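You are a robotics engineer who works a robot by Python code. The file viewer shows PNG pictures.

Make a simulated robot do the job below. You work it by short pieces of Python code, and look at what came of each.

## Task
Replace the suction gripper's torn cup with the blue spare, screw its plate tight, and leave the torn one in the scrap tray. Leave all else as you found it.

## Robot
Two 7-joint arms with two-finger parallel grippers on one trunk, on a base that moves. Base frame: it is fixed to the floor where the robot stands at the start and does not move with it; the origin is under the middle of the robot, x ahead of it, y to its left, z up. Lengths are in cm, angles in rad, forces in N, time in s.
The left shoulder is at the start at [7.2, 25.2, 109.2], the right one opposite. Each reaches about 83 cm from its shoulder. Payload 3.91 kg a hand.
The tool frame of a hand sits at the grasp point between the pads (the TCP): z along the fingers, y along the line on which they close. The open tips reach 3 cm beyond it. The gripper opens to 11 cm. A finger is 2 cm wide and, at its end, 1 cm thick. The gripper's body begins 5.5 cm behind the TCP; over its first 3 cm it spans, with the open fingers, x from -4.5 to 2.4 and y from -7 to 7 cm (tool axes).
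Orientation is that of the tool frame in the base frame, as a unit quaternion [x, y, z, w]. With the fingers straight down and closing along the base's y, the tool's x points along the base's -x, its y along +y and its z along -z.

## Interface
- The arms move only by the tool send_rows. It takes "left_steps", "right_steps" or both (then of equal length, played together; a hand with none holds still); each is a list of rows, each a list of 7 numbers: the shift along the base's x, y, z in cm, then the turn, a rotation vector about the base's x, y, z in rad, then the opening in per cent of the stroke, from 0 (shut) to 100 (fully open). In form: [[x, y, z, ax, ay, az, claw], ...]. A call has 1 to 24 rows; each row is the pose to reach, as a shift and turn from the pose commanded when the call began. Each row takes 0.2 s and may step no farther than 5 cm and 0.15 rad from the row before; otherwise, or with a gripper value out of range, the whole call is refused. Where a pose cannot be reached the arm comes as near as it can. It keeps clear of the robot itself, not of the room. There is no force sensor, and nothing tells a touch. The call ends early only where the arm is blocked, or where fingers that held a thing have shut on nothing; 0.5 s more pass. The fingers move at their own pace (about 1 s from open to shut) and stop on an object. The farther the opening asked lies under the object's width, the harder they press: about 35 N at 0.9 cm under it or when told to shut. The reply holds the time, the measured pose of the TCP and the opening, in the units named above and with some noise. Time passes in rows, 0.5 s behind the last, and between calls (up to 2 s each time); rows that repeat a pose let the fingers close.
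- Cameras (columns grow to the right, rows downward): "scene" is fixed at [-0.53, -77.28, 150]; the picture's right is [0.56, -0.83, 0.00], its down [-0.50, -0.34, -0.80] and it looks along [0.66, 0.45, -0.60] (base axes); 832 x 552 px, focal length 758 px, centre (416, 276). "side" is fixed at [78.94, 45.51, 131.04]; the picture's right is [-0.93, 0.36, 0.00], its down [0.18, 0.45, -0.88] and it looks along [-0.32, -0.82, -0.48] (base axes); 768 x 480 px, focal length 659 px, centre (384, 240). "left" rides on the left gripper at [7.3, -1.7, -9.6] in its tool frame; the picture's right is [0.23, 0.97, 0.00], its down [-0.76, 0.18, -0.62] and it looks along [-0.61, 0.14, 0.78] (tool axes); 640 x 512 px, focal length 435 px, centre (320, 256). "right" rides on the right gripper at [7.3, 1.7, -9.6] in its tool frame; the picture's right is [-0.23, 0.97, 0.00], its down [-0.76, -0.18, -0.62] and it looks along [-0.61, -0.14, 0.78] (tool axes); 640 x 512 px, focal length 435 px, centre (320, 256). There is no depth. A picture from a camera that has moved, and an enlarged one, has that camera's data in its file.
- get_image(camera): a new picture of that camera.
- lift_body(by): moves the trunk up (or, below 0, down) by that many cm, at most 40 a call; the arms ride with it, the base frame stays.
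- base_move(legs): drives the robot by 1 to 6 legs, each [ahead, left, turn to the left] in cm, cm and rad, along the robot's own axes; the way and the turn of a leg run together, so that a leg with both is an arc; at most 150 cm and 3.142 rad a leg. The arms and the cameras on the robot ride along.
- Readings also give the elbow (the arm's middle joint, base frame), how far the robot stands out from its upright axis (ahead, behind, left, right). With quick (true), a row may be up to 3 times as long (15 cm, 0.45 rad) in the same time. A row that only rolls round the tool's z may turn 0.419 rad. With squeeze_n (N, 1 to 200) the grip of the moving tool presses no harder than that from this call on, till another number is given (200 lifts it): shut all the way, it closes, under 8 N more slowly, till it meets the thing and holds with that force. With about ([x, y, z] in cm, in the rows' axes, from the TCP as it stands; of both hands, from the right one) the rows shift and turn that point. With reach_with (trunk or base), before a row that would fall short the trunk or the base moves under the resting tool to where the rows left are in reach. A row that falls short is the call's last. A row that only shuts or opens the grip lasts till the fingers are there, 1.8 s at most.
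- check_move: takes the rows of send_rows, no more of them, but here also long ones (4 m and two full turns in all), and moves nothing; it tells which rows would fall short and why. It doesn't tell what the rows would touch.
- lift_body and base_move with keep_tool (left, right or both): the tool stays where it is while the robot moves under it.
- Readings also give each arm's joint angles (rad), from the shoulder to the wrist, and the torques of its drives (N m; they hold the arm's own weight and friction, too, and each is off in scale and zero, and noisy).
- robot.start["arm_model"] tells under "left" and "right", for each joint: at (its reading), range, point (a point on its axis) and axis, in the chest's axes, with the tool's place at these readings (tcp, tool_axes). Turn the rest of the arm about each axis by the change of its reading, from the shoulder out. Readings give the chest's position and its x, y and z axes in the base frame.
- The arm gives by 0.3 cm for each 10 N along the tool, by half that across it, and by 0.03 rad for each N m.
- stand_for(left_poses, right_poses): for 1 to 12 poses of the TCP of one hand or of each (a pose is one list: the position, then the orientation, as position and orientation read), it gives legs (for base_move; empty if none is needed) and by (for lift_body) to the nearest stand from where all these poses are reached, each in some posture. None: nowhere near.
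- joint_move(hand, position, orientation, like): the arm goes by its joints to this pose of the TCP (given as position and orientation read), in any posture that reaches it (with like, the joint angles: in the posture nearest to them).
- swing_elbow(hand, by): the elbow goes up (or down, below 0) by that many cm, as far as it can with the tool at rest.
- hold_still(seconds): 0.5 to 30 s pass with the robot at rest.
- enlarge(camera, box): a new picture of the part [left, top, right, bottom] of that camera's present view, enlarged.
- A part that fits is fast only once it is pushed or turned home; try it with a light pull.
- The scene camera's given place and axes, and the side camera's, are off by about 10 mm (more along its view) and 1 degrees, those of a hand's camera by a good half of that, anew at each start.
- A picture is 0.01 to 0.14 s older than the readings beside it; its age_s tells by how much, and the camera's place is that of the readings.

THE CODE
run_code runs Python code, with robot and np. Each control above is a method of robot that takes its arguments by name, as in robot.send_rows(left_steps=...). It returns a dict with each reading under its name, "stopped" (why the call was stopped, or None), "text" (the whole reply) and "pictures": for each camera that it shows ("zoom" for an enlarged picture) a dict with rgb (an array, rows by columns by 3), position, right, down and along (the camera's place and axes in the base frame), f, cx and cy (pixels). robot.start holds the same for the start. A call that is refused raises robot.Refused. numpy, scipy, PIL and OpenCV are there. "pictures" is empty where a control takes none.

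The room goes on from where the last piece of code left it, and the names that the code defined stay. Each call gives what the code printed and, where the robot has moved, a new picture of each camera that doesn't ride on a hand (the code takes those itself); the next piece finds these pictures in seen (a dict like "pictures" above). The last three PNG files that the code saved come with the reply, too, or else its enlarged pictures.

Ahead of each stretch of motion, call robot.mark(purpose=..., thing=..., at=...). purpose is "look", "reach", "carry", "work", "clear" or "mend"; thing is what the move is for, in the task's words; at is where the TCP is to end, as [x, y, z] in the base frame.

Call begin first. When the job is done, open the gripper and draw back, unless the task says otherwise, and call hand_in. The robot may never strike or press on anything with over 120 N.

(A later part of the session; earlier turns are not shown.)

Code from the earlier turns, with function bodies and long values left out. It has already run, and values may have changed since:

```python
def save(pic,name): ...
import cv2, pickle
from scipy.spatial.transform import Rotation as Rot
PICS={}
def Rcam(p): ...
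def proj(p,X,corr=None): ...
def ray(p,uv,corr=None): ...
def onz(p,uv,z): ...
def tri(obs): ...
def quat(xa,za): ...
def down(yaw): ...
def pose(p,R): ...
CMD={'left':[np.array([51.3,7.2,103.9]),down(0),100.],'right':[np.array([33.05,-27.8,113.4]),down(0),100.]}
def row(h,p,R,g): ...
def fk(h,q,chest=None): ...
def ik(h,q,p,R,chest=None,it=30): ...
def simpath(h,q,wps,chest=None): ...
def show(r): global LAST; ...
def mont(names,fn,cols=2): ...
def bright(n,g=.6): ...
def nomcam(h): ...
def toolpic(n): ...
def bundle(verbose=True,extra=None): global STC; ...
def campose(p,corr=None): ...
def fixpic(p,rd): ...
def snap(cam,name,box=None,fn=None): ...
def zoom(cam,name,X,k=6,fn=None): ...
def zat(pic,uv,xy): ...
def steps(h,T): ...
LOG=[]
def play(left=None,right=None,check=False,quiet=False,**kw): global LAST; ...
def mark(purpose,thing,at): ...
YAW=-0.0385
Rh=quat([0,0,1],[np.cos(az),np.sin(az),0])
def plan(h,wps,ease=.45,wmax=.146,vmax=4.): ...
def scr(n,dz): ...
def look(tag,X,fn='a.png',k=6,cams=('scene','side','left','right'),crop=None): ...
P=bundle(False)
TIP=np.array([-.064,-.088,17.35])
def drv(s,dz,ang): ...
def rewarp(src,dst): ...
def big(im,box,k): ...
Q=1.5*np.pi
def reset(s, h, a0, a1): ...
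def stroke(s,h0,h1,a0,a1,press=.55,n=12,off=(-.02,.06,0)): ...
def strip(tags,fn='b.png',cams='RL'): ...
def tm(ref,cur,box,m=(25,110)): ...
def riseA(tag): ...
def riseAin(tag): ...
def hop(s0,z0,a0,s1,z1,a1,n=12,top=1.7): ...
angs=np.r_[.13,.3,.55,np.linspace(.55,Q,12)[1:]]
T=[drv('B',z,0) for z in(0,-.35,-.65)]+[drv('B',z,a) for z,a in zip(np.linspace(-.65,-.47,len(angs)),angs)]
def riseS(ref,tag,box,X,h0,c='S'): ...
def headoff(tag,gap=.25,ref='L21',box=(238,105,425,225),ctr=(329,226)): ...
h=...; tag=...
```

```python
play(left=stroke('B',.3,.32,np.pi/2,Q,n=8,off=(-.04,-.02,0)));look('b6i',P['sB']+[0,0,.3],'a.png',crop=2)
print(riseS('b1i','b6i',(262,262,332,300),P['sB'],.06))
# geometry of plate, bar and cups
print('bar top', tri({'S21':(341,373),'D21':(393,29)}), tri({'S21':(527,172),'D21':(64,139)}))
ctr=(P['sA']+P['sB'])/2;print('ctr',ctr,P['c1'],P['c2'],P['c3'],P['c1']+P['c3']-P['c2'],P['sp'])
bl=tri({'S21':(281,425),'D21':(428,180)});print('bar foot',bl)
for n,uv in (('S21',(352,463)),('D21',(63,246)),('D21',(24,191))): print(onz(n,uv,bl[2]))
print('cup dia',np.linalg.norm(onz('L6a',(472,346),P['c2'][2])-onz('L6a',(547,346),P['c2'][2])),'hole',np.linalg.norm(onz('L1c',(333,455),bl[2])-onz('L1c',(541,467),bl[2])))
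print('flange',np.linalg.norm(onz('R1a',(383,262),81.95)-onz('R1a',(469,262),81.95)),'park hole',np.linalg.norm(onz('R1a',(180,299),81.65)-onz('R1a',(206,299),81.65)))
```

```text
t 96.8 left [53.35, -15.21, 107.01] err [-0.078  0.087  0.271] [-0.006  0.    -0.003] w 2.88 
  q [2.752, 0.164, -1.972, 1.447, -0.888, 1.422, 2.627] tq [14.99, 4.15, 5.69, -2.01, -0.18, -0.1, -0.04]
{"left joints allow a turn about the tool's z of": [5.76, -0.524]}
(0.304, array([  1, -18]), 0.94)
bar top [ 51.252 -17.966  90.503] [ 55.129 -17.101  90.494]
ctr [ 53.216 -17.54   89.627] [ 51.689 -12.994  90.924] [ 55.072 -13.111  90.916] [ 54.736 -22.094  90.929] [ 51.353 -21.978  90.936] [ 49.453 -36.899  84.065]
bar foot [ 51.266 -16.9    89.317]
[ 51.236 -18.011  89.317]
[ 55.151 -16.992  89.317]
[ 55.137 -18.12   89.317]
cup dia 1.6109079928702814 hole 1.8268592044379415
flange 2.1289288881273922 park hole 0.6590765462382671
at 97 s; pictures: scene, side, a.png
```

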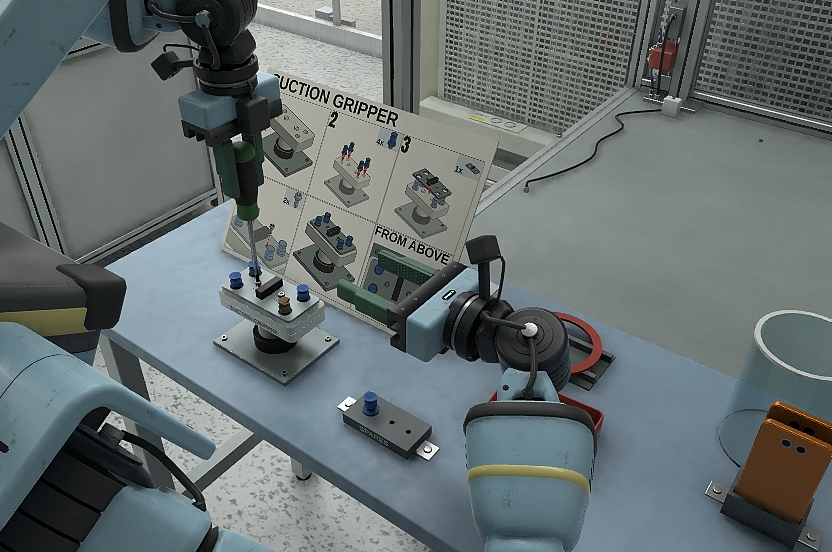

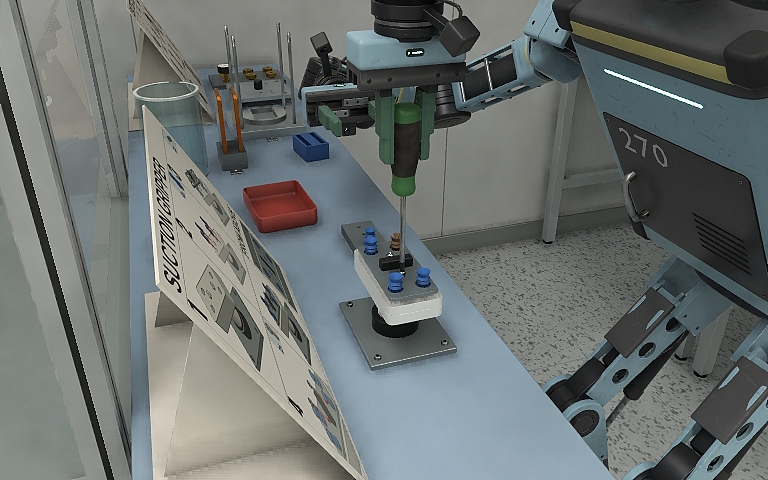

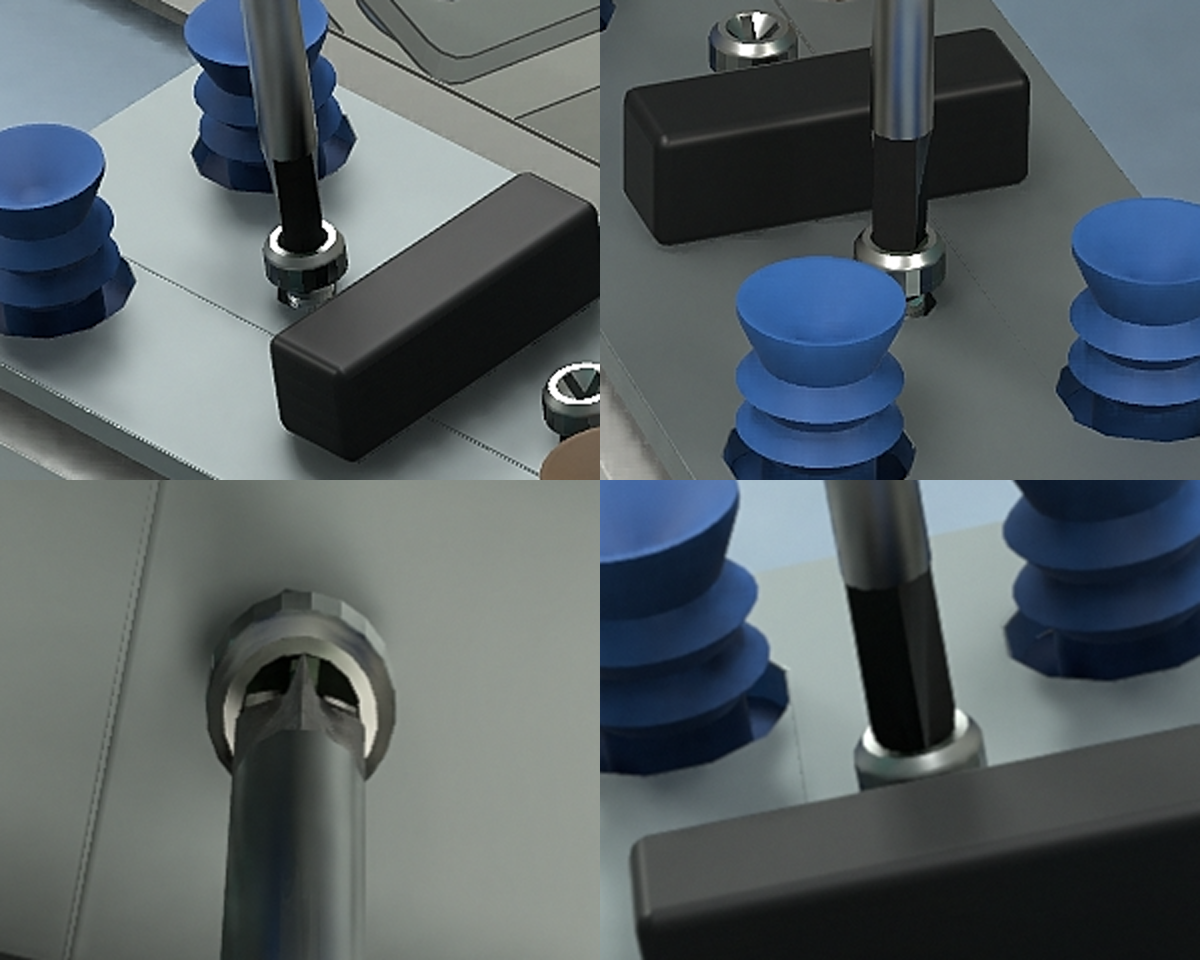

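```python
RD=down(YAW-np.pi/2)
ZP=89.27
def at(X,z): return np.array([X[0],X[1],z])
LW=np.array([48.5,3,110.])
Tl=plan('left',[(3,drv('B',.9,Q)[0],None,None),(2,drv('B',2.4,Q)[0],None,None),(8,LW,None,None)])
Tr=plan('right',[(11,[52.5,-26,98.5],Rot.from_rotvec((RD*Rh.inv()).as_rotvec()*.72)*Rh,3.2),(6,at(P['sA'],95.6),RD,2.0),(2,at(P['sA'],94.2),None,None)])
txt=robot.check_move(left_steps=[row('left',*x) for x in Tl+[Tl[-1]]*(len(Tr)-len(Tl))],right_steps=[row('right',*x) for x in Tr])['text'];print(txt,len(Tr))
if txt.startswith('every'):
    mark('reach','first screw',at(P['sA'],92.4))
    play(left=Tl,right=Tr)
    look('22',P['sA']+[0,0,.5],'a.png',k=4,cams=('side','right'));save(PICS['_right'],'b.png')
```

```text
every row is in reach 19
t 101.1 left [48.48, 3.04, 109.98] err [-0.02  0.04 -0.02] [-0.003 -0.003 -0.003] w 2.88 
  q [2.777, 0.738, -1.827, 1.848, -1.044, 1.644, 2.595] tq [14.53, -0.73, 8.69, -2.14, 0.06, -0.06, -0.07]
t 101.1 right [53.14, -19.75, 94.15] err [ 0.01  -0.012 -0.05 ] [ 0.001 -0.001  0.002] w 1.97 
  q [2.049, 0.283, -1.386, 1.623, -1.613, 1.742, -0.199] tq [17.02, 0.2, 8.64, 0.19, 0.02, -0.04, -0.04]
{"left joints allow a turn about the tool's z of": [5.76, -0.349], "right joints allow a turn about the tool's z of": [3.142, -2.793]}
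at 101 s; pictures: scene, side, a.png, b.png
```

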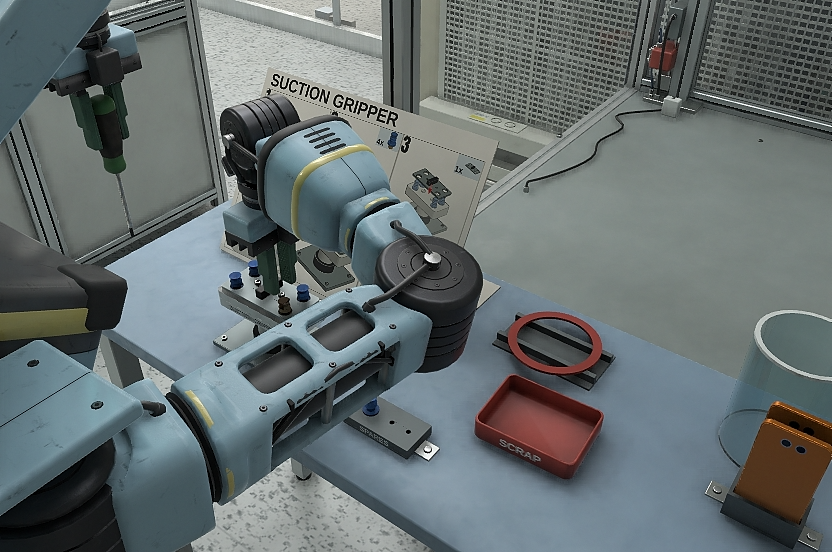

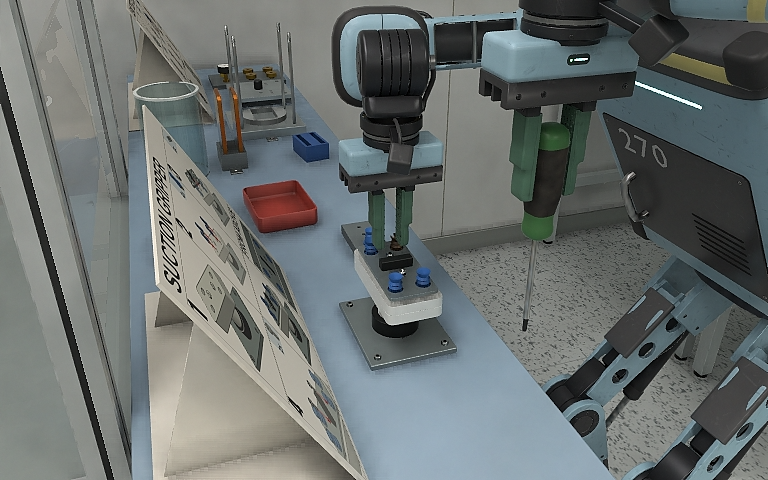

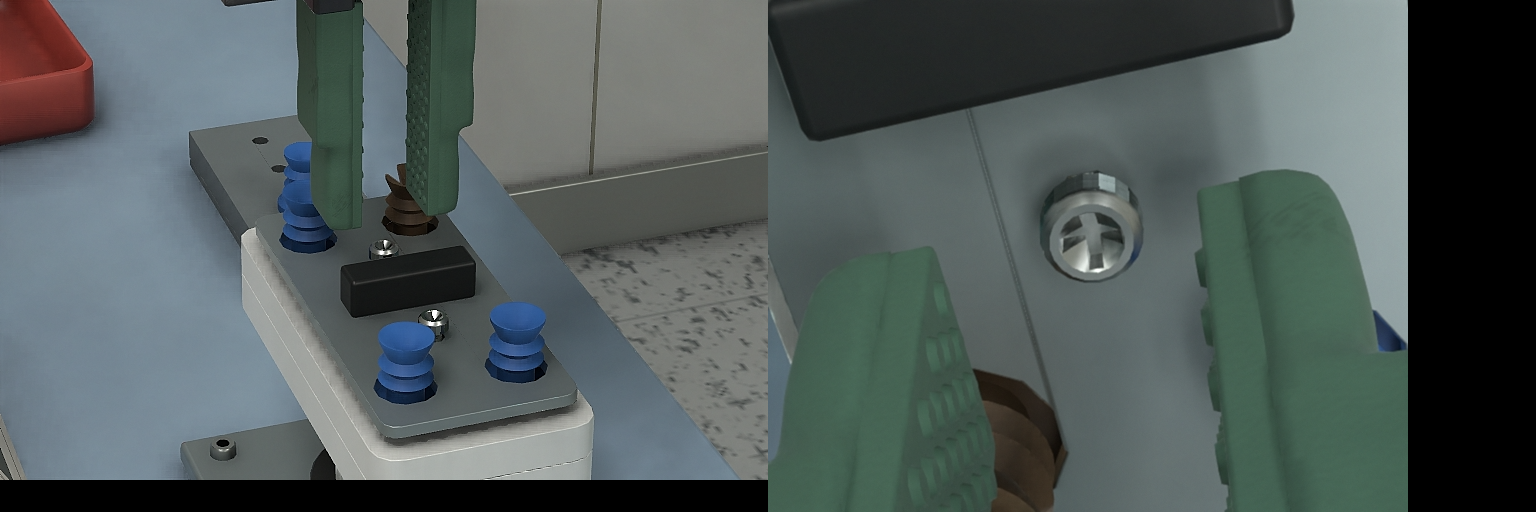

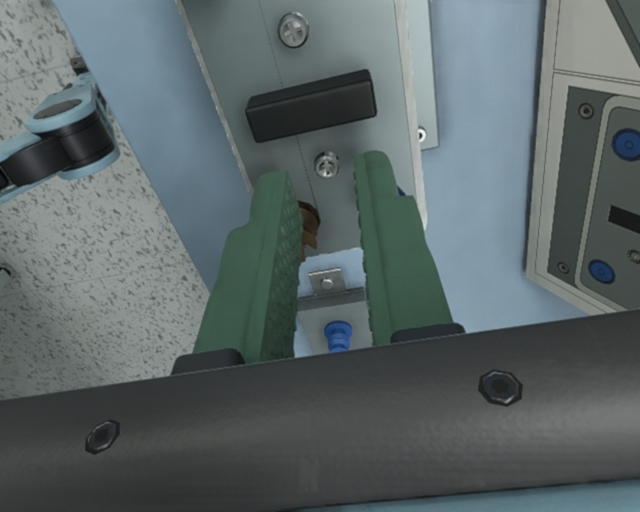

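```python
def intool(n,uv,z): return onz(toolpic(n),uv,z)
x=intool('R22',(325,240),4.22);print(x,'finger corners',intool('R22',(166,246),2.92),intool('R22',(429,188),2.92))
assert np.linalg.norm(x[:2])<.15
GA=at(CMD['right'][0]+RD.apply([x[0],x[1],0]),92.42)
play(right=plan('right',[(4,GA,None,1.7),(1,None,None,0)]),squeeze_n=20)
look('23',P['sA']+[0,0,.3],'a.png',k=6,cams=('scene','side','right'))
```

```text
[0.056 0.037 4.22 ] finger corners [ 0.932 -1.045  2.92 ] [0.952 1.046 2.92 ]
t 102.9 right [53.16, -19.8, 92.33] err [-0.009 -0.117 -0.09 ] [0.    0.    0.002] w 0.83 
  q [2.023, 0.283, -1.403, 1.623, -1.639, 1.719, -0.202] tq [17.2, 0.13, 8.71, 0.32, 0.0, -0.04, -0.03]
{"right joints allow a turn about the tool's z of": [3.142, -2.793]}
at 103 s; pictures: scene, side, a.png
```

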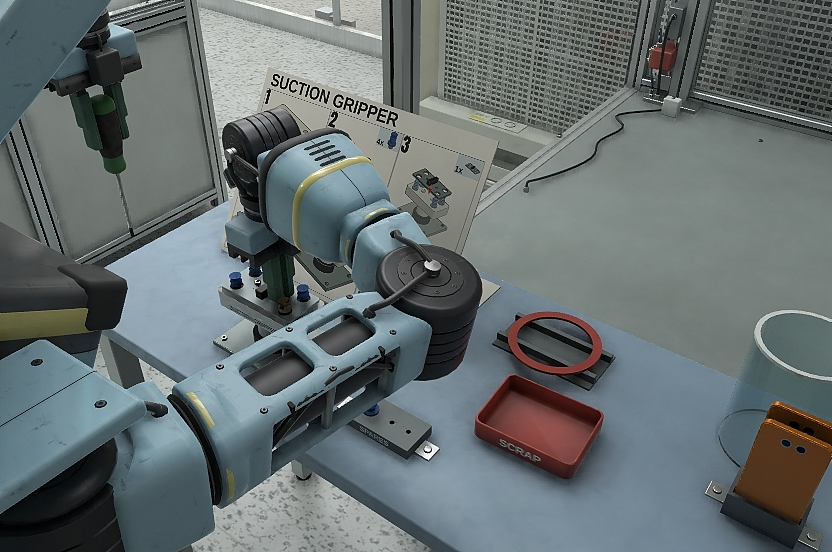

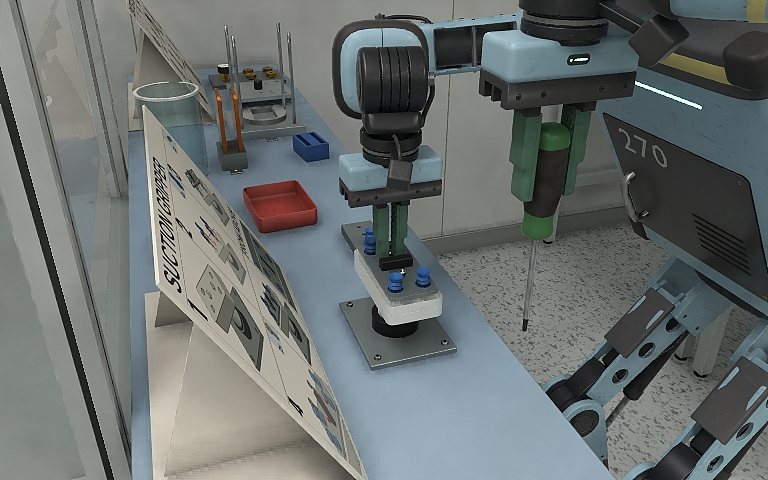

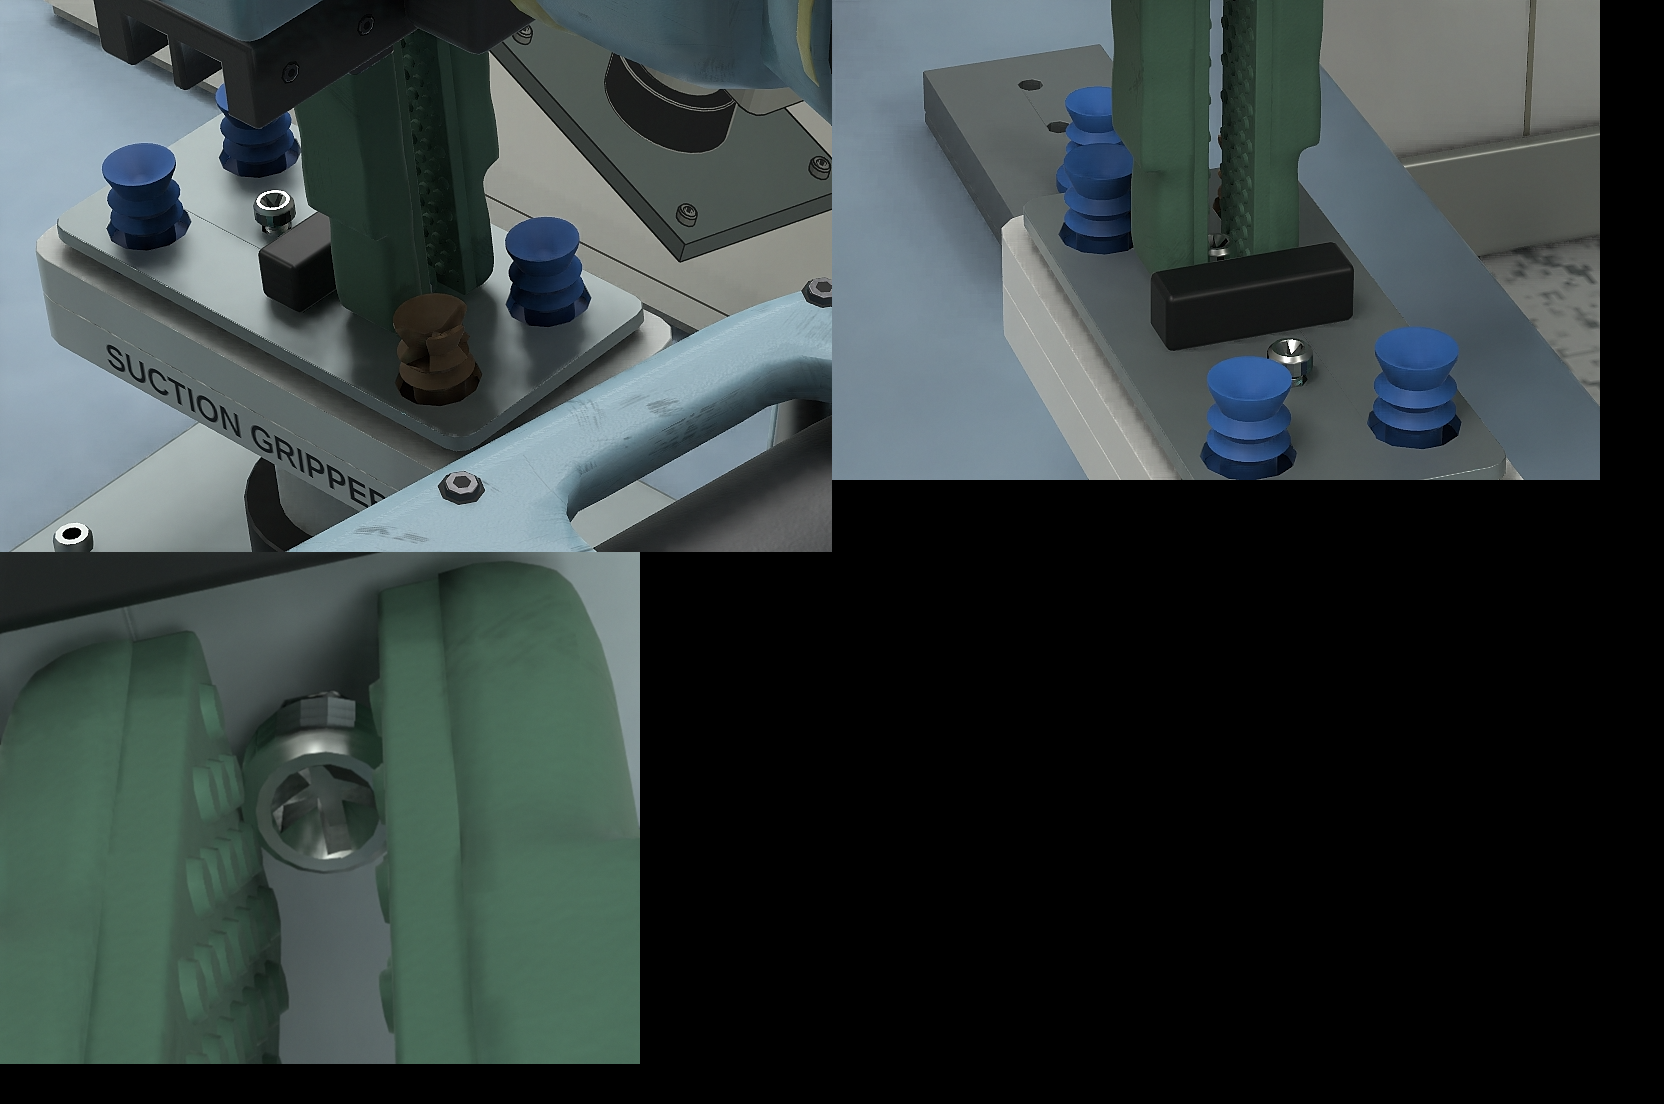

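```python
print('head in tool',intool('R23',(325,260),2.43))
mark('carry','first screw',at(P['h1'],85))
play(right=plan('right',[(4,GA+[0,0,1.8],None,None),(2,GA+[0,0,4],None,None),(9,at(P['h1'],91),None,None),(4,at(P['h1'],86.6),None,None)]))
look('24',P['h1']+[0,0,.7],'a.png',k=6,cams=('scene','side'),crop=2);zoom('right','R24',P['h1']+[0,0,1],5,'b.png')
```

```text
head in tool [ 0.008 -0.01   2.43 ]
t 107.1 right [49.2, -42.77, 86.53] err [-0.031 -0.105 -0.07 ] [0.    0.    0.002] w 0.83 
  q [1.911, 0.97, -1.459, 2.021, -1.684, 1.578, -0.483] tq [13.08, 1.04, 8.47, 0.42, 0.01, -0.05, -0.05]
{"right joints allow a turn about the tool's z of": [3.491, -2.443]}
at 107 s; pictures: scene, side, a.png, b.png
```

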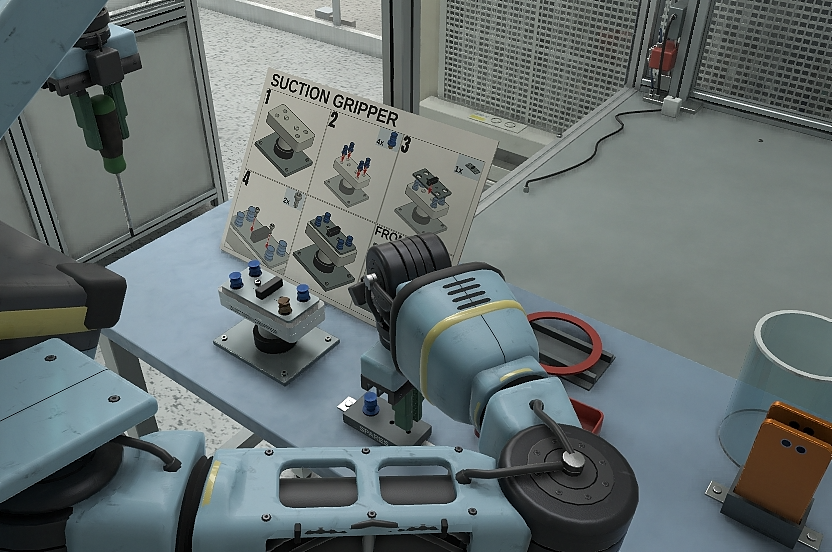

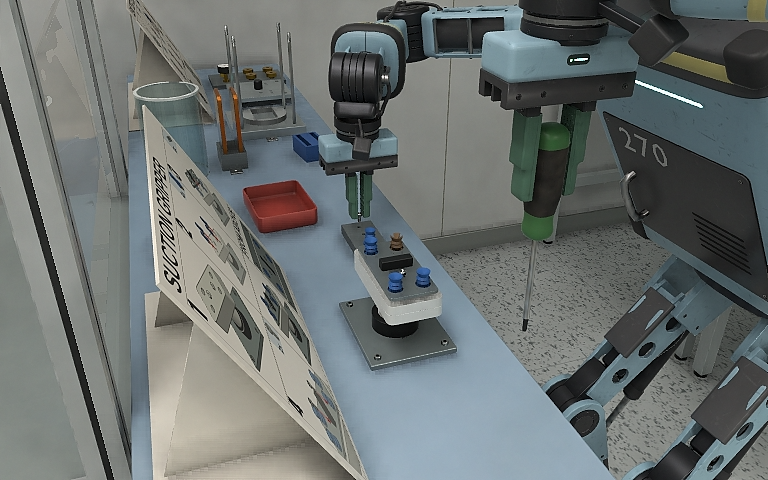

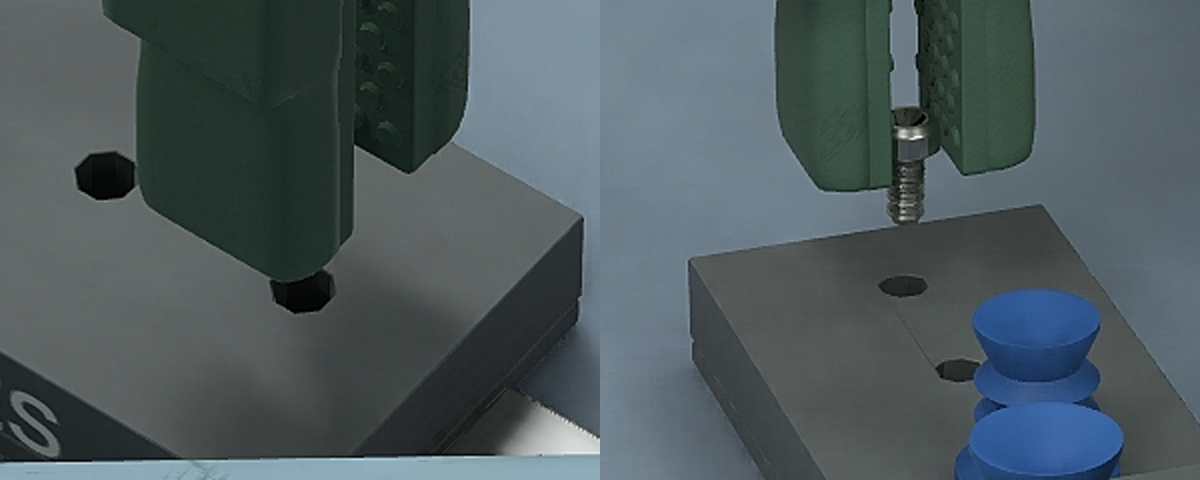

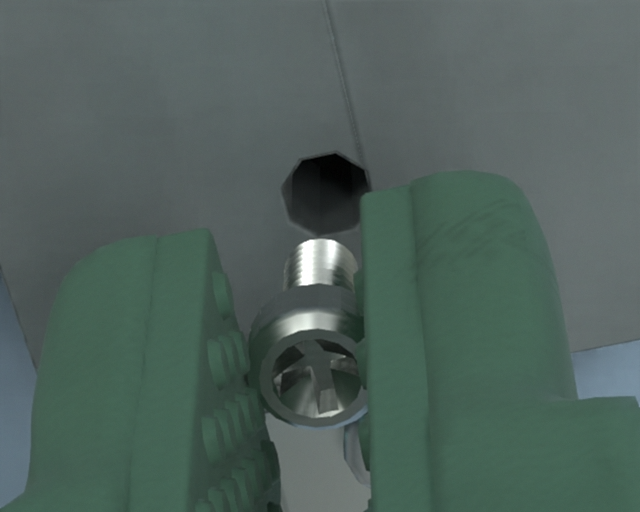

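```python
def rel(X,ref,obs):
    return tri({n:np.array(obs[n])-ref[n]+proj(n,X) for n in obs})-X
ref={'R24':(327,194),'D24':(303,286)}
print({n:proj(n,P['h1']) for n in ref})
e=rel(P['h1'],ref,{'R24':(320,270),'D24':(306,217)});t=rel(P['h1'],ref,{'R24':(317,379),'D24':(307,117)});print(e,t,t-e)
L=(t-e)[2]
print(intool('R24',(317,379),2.43),intool('R24',(320,270),2.43+L),intool('R24',(327,194),2.43+t[2]))
```

```text
{'R24': array([318.149, 189.786]), 'D24': array([302.454, 287.322])}
[-0.075 -0.071  0.981] [-0.094 -0.046  2.464] [-0.019  0.025  1.483]
[ 0.004 -0.009  2.43 ] [-0.02   0.01   3.913] [0.054 0.081 4.894]
at 107 s; pictures: none, as the robot has not moved
```

```python
p1=CMD['right'][0]+[.075,.065,-.8]
play(right=plan('right',[(3,p1,None,None)]))
look('25',P['h1']+[0,0,.7],'a.png',k=6,cams=('side',),crop=2);zoom('right','R25',P['h1']+[0,0,.6],5);mont(['R25','D25'],'a.png')
```

```text
t 108.0 right [49.27, -42.7, 85.87] err [-0.036 -0.1    0.07 ] [0.    0.    0.002] w 0.83 
  q [1.897, 0.965, -1.466, 2.016, -1.7, 1.564, -0.485] tq [13.24, 1.04, 8.48, 0.62, -0.01, -0.05, -0.01]
{"right joints allow a turn about the tool's z of": [3.491, -2.443]}
at 108 s; pictures: scene, side, a.png
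```

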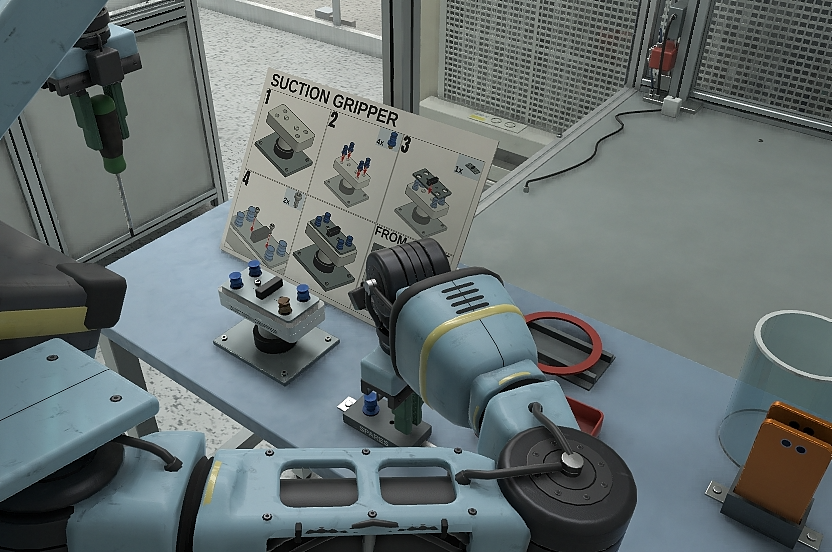

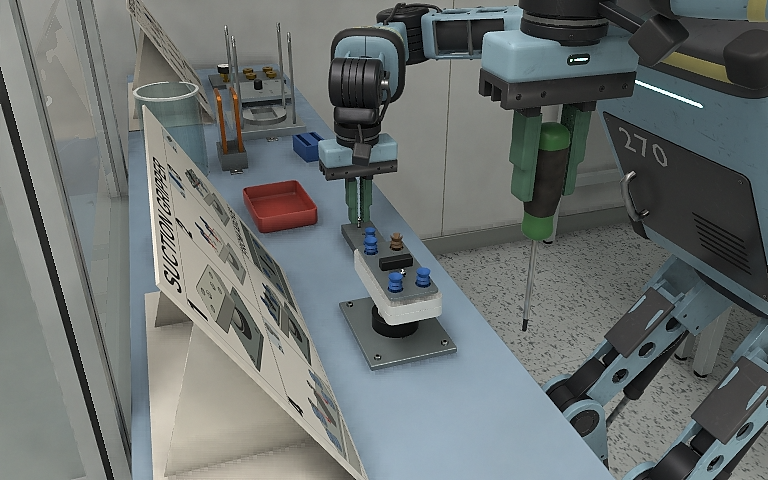

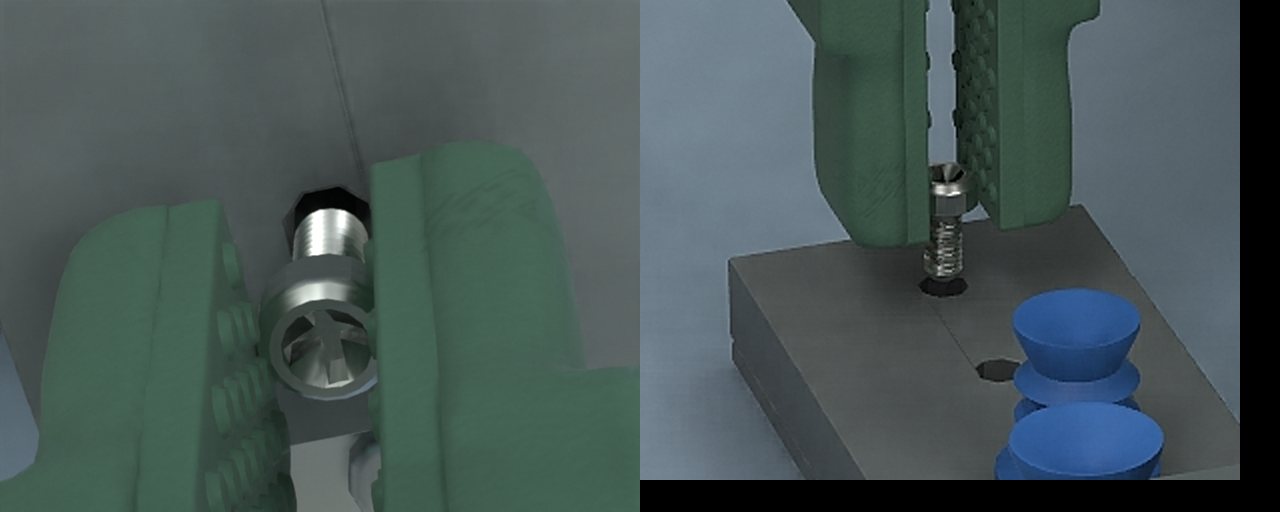

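```python
H1=CMD['right'][0]+[-.01,0,-.95]
r=play(right=plan('right',[(4,H1,None,None)]))
look('26',P['h1']+[0,0,.7],'a.png',k=6,cams=('side',),crop=2);zoom('right','R26',P['h1']+[0,0,.6],5)
if LOG[-1][4][2]<.15 and abs(r['right_joint torques'][0]-13.2)<1.2:
    mark('clear','first screw',H1+[0,0,3])
    play(right=plan('right',[(1,None,None,1.9)]))
look('27',P['h1']+[0,0,.7],'a.png',k=6,cams=('side',),crop=2);zoom('right','R27',P['h1']+[0,0,.6],5);mont(['R26','D26','R27','D27'],'a.png')
```

```text
t 109.1 right [49.29, -42.62, 84.86] err [-0.006 -0.02   0.01 ] [0.    0.    0.002] w 0.83 
  q [1.881, 0.963, -1.473, 2.012, -1.717, 1.55, -0.487] tq [12.76, 1.27, 8.14, 0.51, -0.06, -0.08, -0.03]
{"right joints allow a turn about the tool's z of": [3.491, -2.443]}
t 109.7 right [49.29, -42.63, 84.84] err [-0.006 -0.03  -0.01 ] [0.    0.    0.002] w 1.92 
  q [1.88, 0.963, -1.473, 2.011, -1.717, 1.55, -0.487] tq [13.3, 1.15, 8.39, 0.57, 0.05, 0.02, -0.04]
{"right joints allow a turn about the tool's z of": [3.491, -2.443]}
at 110 s; pictures: scene, side, a.png
```

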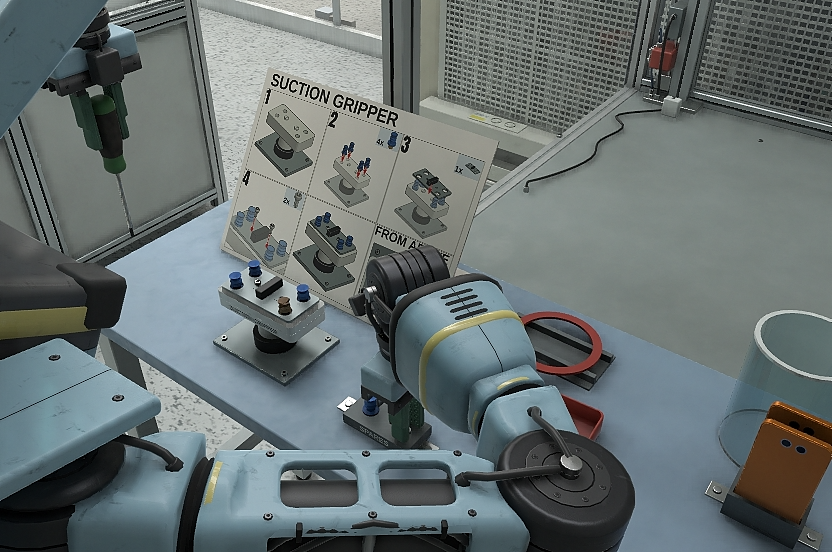

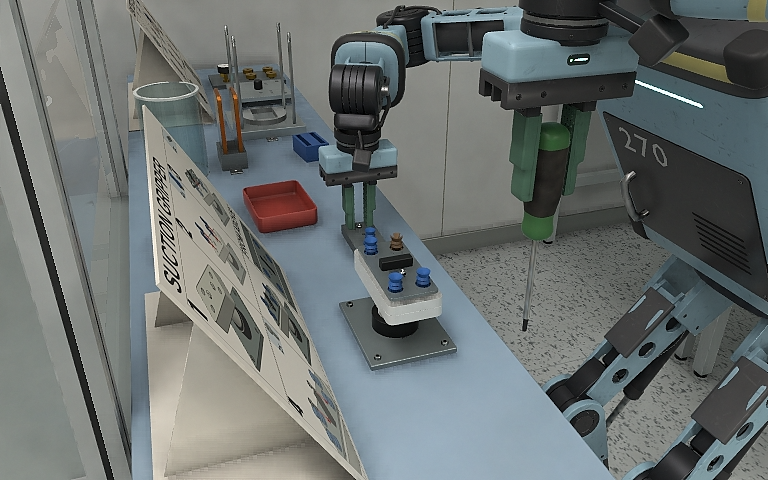

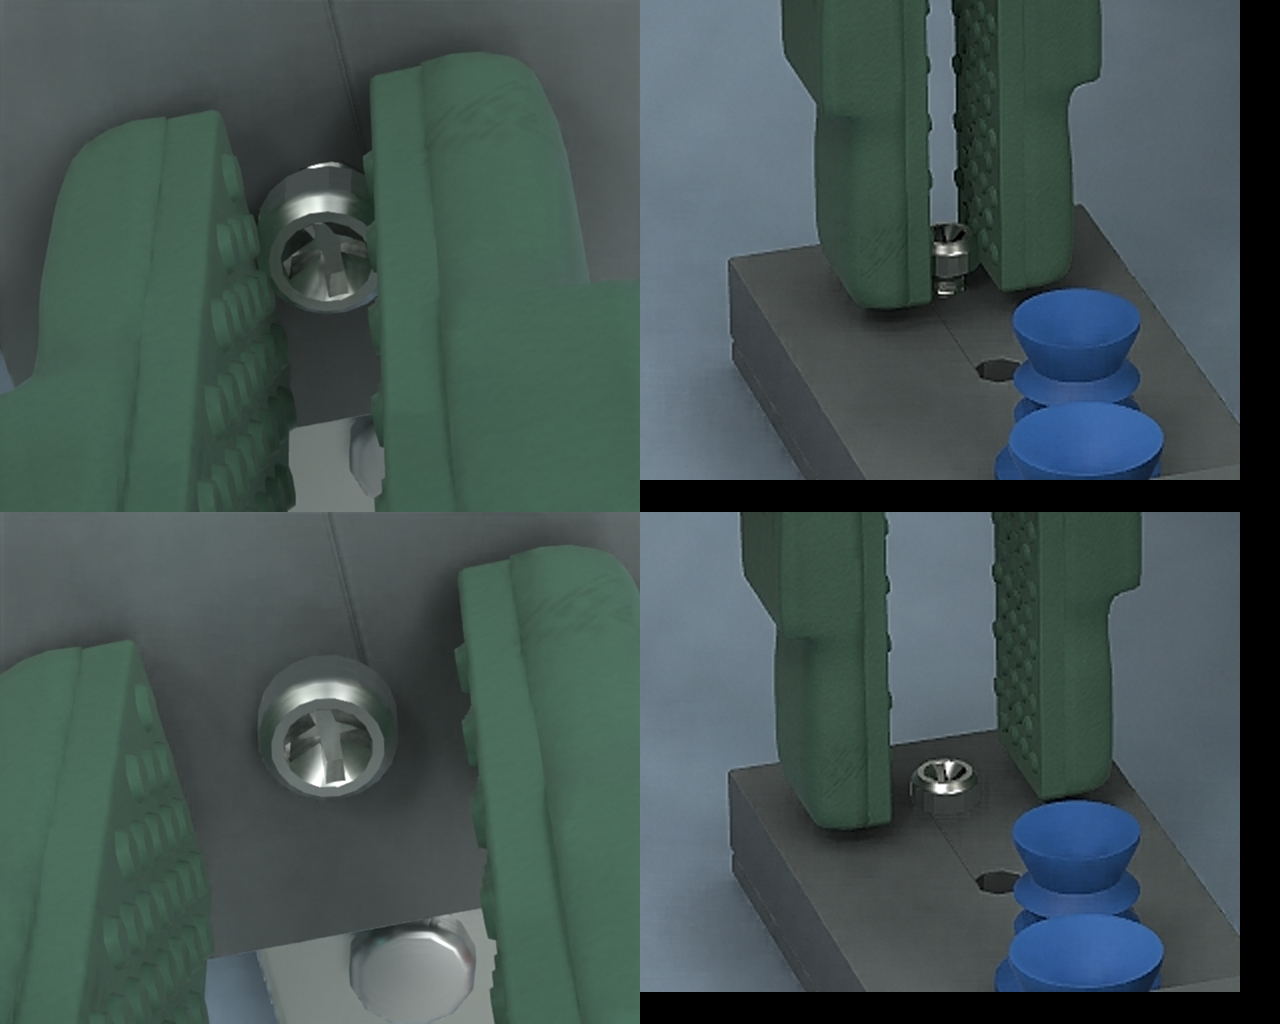

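```python
GB=at(GA+P['sB']-P['sA'],92.42)
T=plan('right',[(3,H1+[0,0,3.5],None,2.0),(5,[50.6,-33,96.2],None,None),(6,at(GB,95.5),None,None),(5,GB,None,1.7),(1,None,None,None),(1,None,None,0)])
for p,R,g in T: print(np.round(p,1),end=' ')
def ok(**T):
    n=max(map(len,T.values()));idx=np.unique(np.round(np.linspace(0,n-1,min(n,24))).astype(int))
    txt=robot.check_move(**{h+'_steps':[row(h,*t[min(i,len(t)-1)]) for i in idx] for h,t in T.items()})['text']
    assert txt.startswith('every'),txt
T=T[:-2]+T[-1:]
ok(right=T)
mark('reach','second screw',GB)
play(right=T)
look('28',P['sB']+[0,0,.3],'a.png',k=6,cams=('side','right'))
```

```text
[ 49.3 -42.6  85.6] [ 49.3 -42.6  86.8] [ 49.3 -42.6  88.2] [ 49.4 -42.2  89.7] [ 49.5 -40.8  91.6] [ 49.8 -38.7  93.6] [ 50.1 -36.3  95.2] [ 50.5 -33.9  96.1] [ 50.8 -31.4  96.2] [ 51.3 -28.1  96.1] [ 51.9 -24.4  96.1] [ 52.5 -20.7  95.9] [ 53.  -17.6  95.8] [ 53.3 -15.7  95.6] [ 53.3 -15.3  95.4] [ 53.3 -15.3  94.9] [ 53.3 -15.3  94.1] [ 53.3 -15.3  93.3] [ 53.3 -15.3  92.6] [ 53.3 -15.3  92.4] [ 53.3 -15.3  92.4] [ 53.3 -15.3  92.4] t 114.9 right [53.25, -15.21, 92.32] err [-0.091  0.078 -0.1  ] [ 0.     0.    -0.001] w 0.81 
  q [2.075, 0.162, -1.471, 1.511, -1.602, 1.663, -0.183] tq [17.43, -0.25, 8.59, -0.06, 0.04, 0.01, -0.03]
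{"right joints allow a turn about the tool's z of": [3.142, -2.793]}
at 115 s; pictures: scene, side, a.png
```

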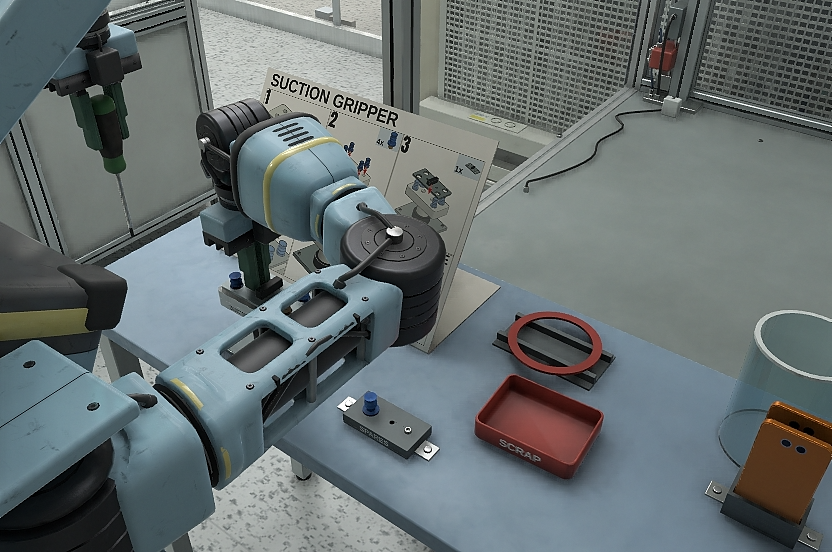

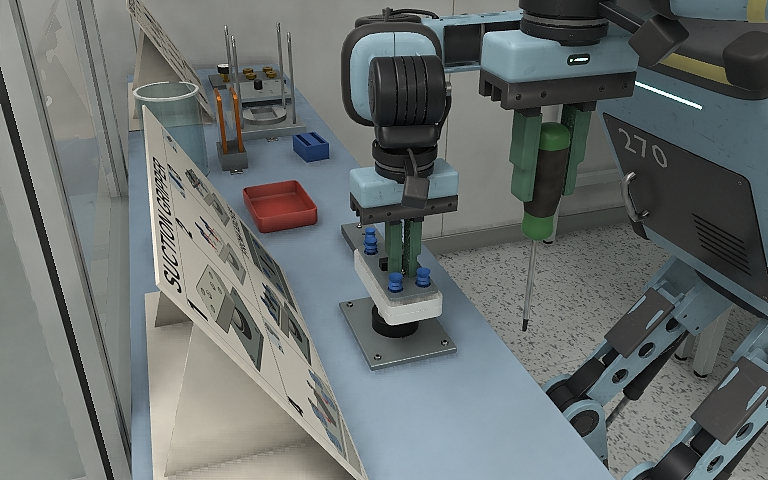

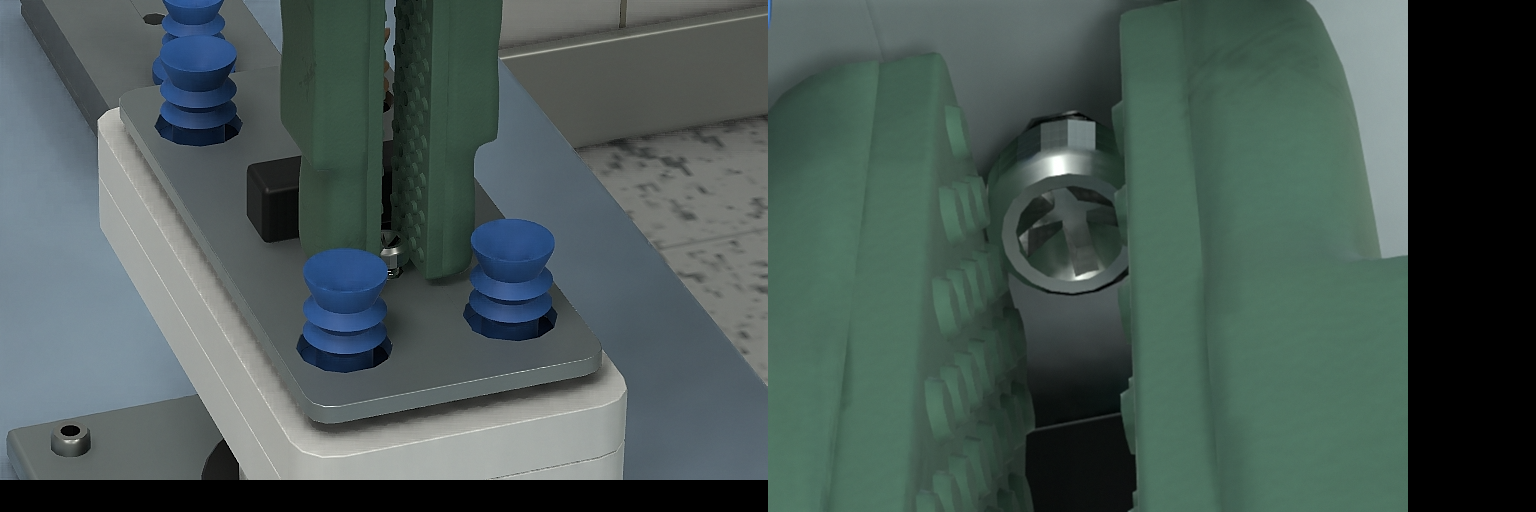

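```python
print('head in tool',intool('R28',(303,234),2.43))
H2=at(H1+P['h2']-P['h1'],H1[2])
mark('carry','second screw',H2)
play(right=plan('right',[(4,GB+[0,0,1.8],None,None),(2,GB+[0,0,4],None,None),(5,[51.5,-27,96.2],None,None),(6,at(H2,90),None,None),(4,at(H2,85.85),None,None)]))
look('29',P['h2']+[0,0,.7],'a.png',k=6,cams=('side',),crop=2);zoom('right','R29',P['h2']+[0,0,.6],5);mont(['R29','D29'],'a.png')
look('30',ctr,'b.png',k=6,cams=('scene','side'))
```

```text
head in tool [ 0.001 -0.002  2.43 ]
t 119.5 right [49.36, -40.11, 85.91] err [-0.04  -0.004  0.06 ] [0.    0.    0.002] w 0.81 
  q [1.902, 0.899, -1.463, 2.012, -1.702, 1.581, -0.424] tq [13.2, 1.65, 8.3, 0.76, -0.03, -0.06, -0.08]
{"right joints allow a turn about the tool's z of": [3.491, -2.443]}
at 120 s; pictures: scene, side, a.png, b.png
```

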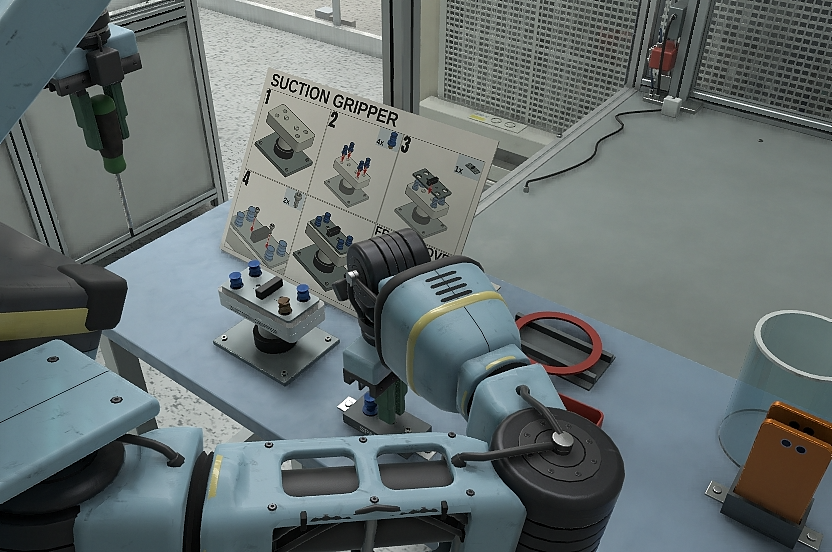

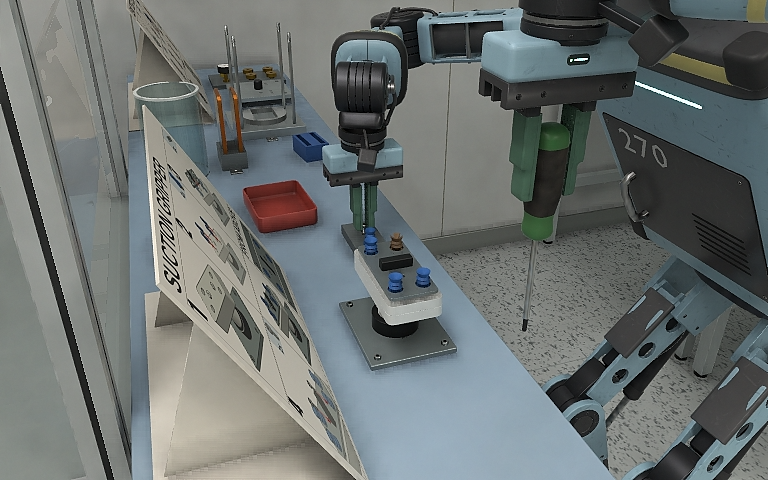

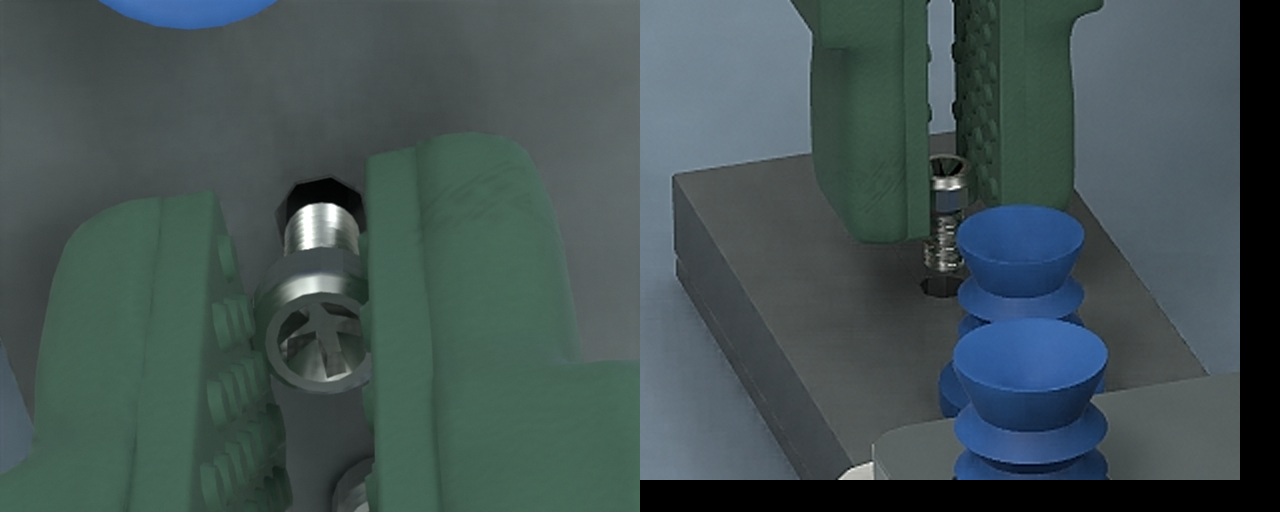

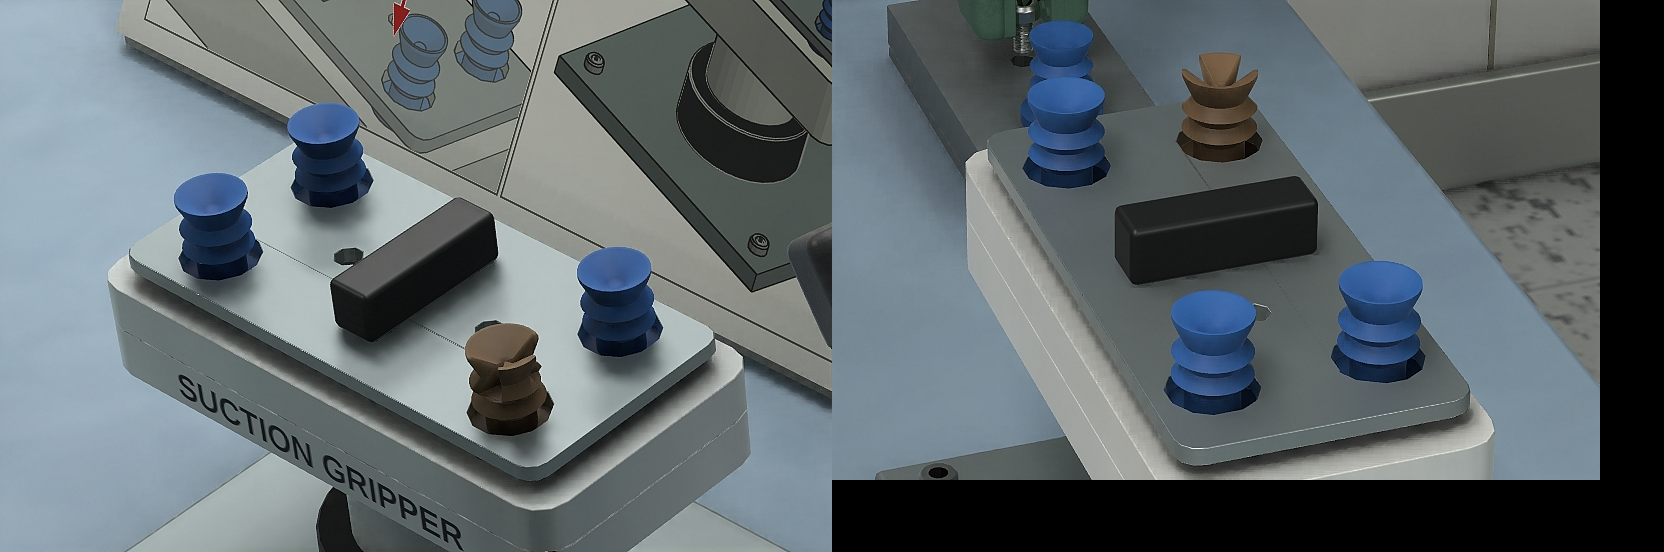

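```python
r=play(right=plan('right',[(4,H2,None,None)]))
assert LOG[-1][4][2]<.15 and abs(r['right_joint torques'][0]-13.2)<1.2
GP=at((GA+GB)/2+[-.02,-.02,0],92.48)
mark('clear','second screw',H2+[0,0,3])
play(right=plan('right',[(1,None,None,1.9)]))
zoom('right','R31',P['h2']+[0,0,.6],5)
T=plan('right',[(3,H2+[0,0,4],None,2.2),(5,[50.8,-32,96],None,4),(5,at(GP,95.3),None,5.2),(4,GP,None,5.0)])
ok(right=T)
mark('reach','plate',GP)
play(right=T)
look('32',ctr,'a.png',k=3,cams=('side','right'));zoom('scene','S32',P['h2'],6);mont(['R31','S32'],'b.png')
```

```text
t 120.6 right [49.34, -40.21, 84.81] err [-0.06  -0.104 -0.04 ] [0.    0.    0.002] w 0.81 
  q [1.904, 0.899, -1.497, 2.007, -1.714, 1.55, -0.424] tq [13.46, 1.57, 8.36, 0.49, -0.01, -0.04, -0.07]
{"right joints allow a turn about the tool's z of": [3.491, -2.443]}
t 121.6 right [49.34, -40.22, 84.81] err [-0.06  -0.114 -0.04 ] [0.    0.    0.002] w 1.9 
  q [1.904, 0.899, -1.497, 2.007, -1.714, 1.55, -0.424] tq [13.76, 0.64, 8.43, 0.56, 0.04, 0.02, -0.05]
{"right joints allow a turn about the tool's z of": [3.491, -2.443]}
t 125.4 right [53.28, -17.55, 92.47] err [ 0.045 -0.045 -0.01 ] [-0.003  0.003 -0.001] w 5.01 
  q [2.061, 0.223, -1.456, 1.566, -1.607, 1.681, -0.19] tq [16.99, 0.27, 8.52, 0.19, 0.0, -0.06, -0.08]
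{"right joints allow a turn about the tool's z of": [3.142, -2.793]}
at 125 s; pictures: scene, side, a.png, b.png
```

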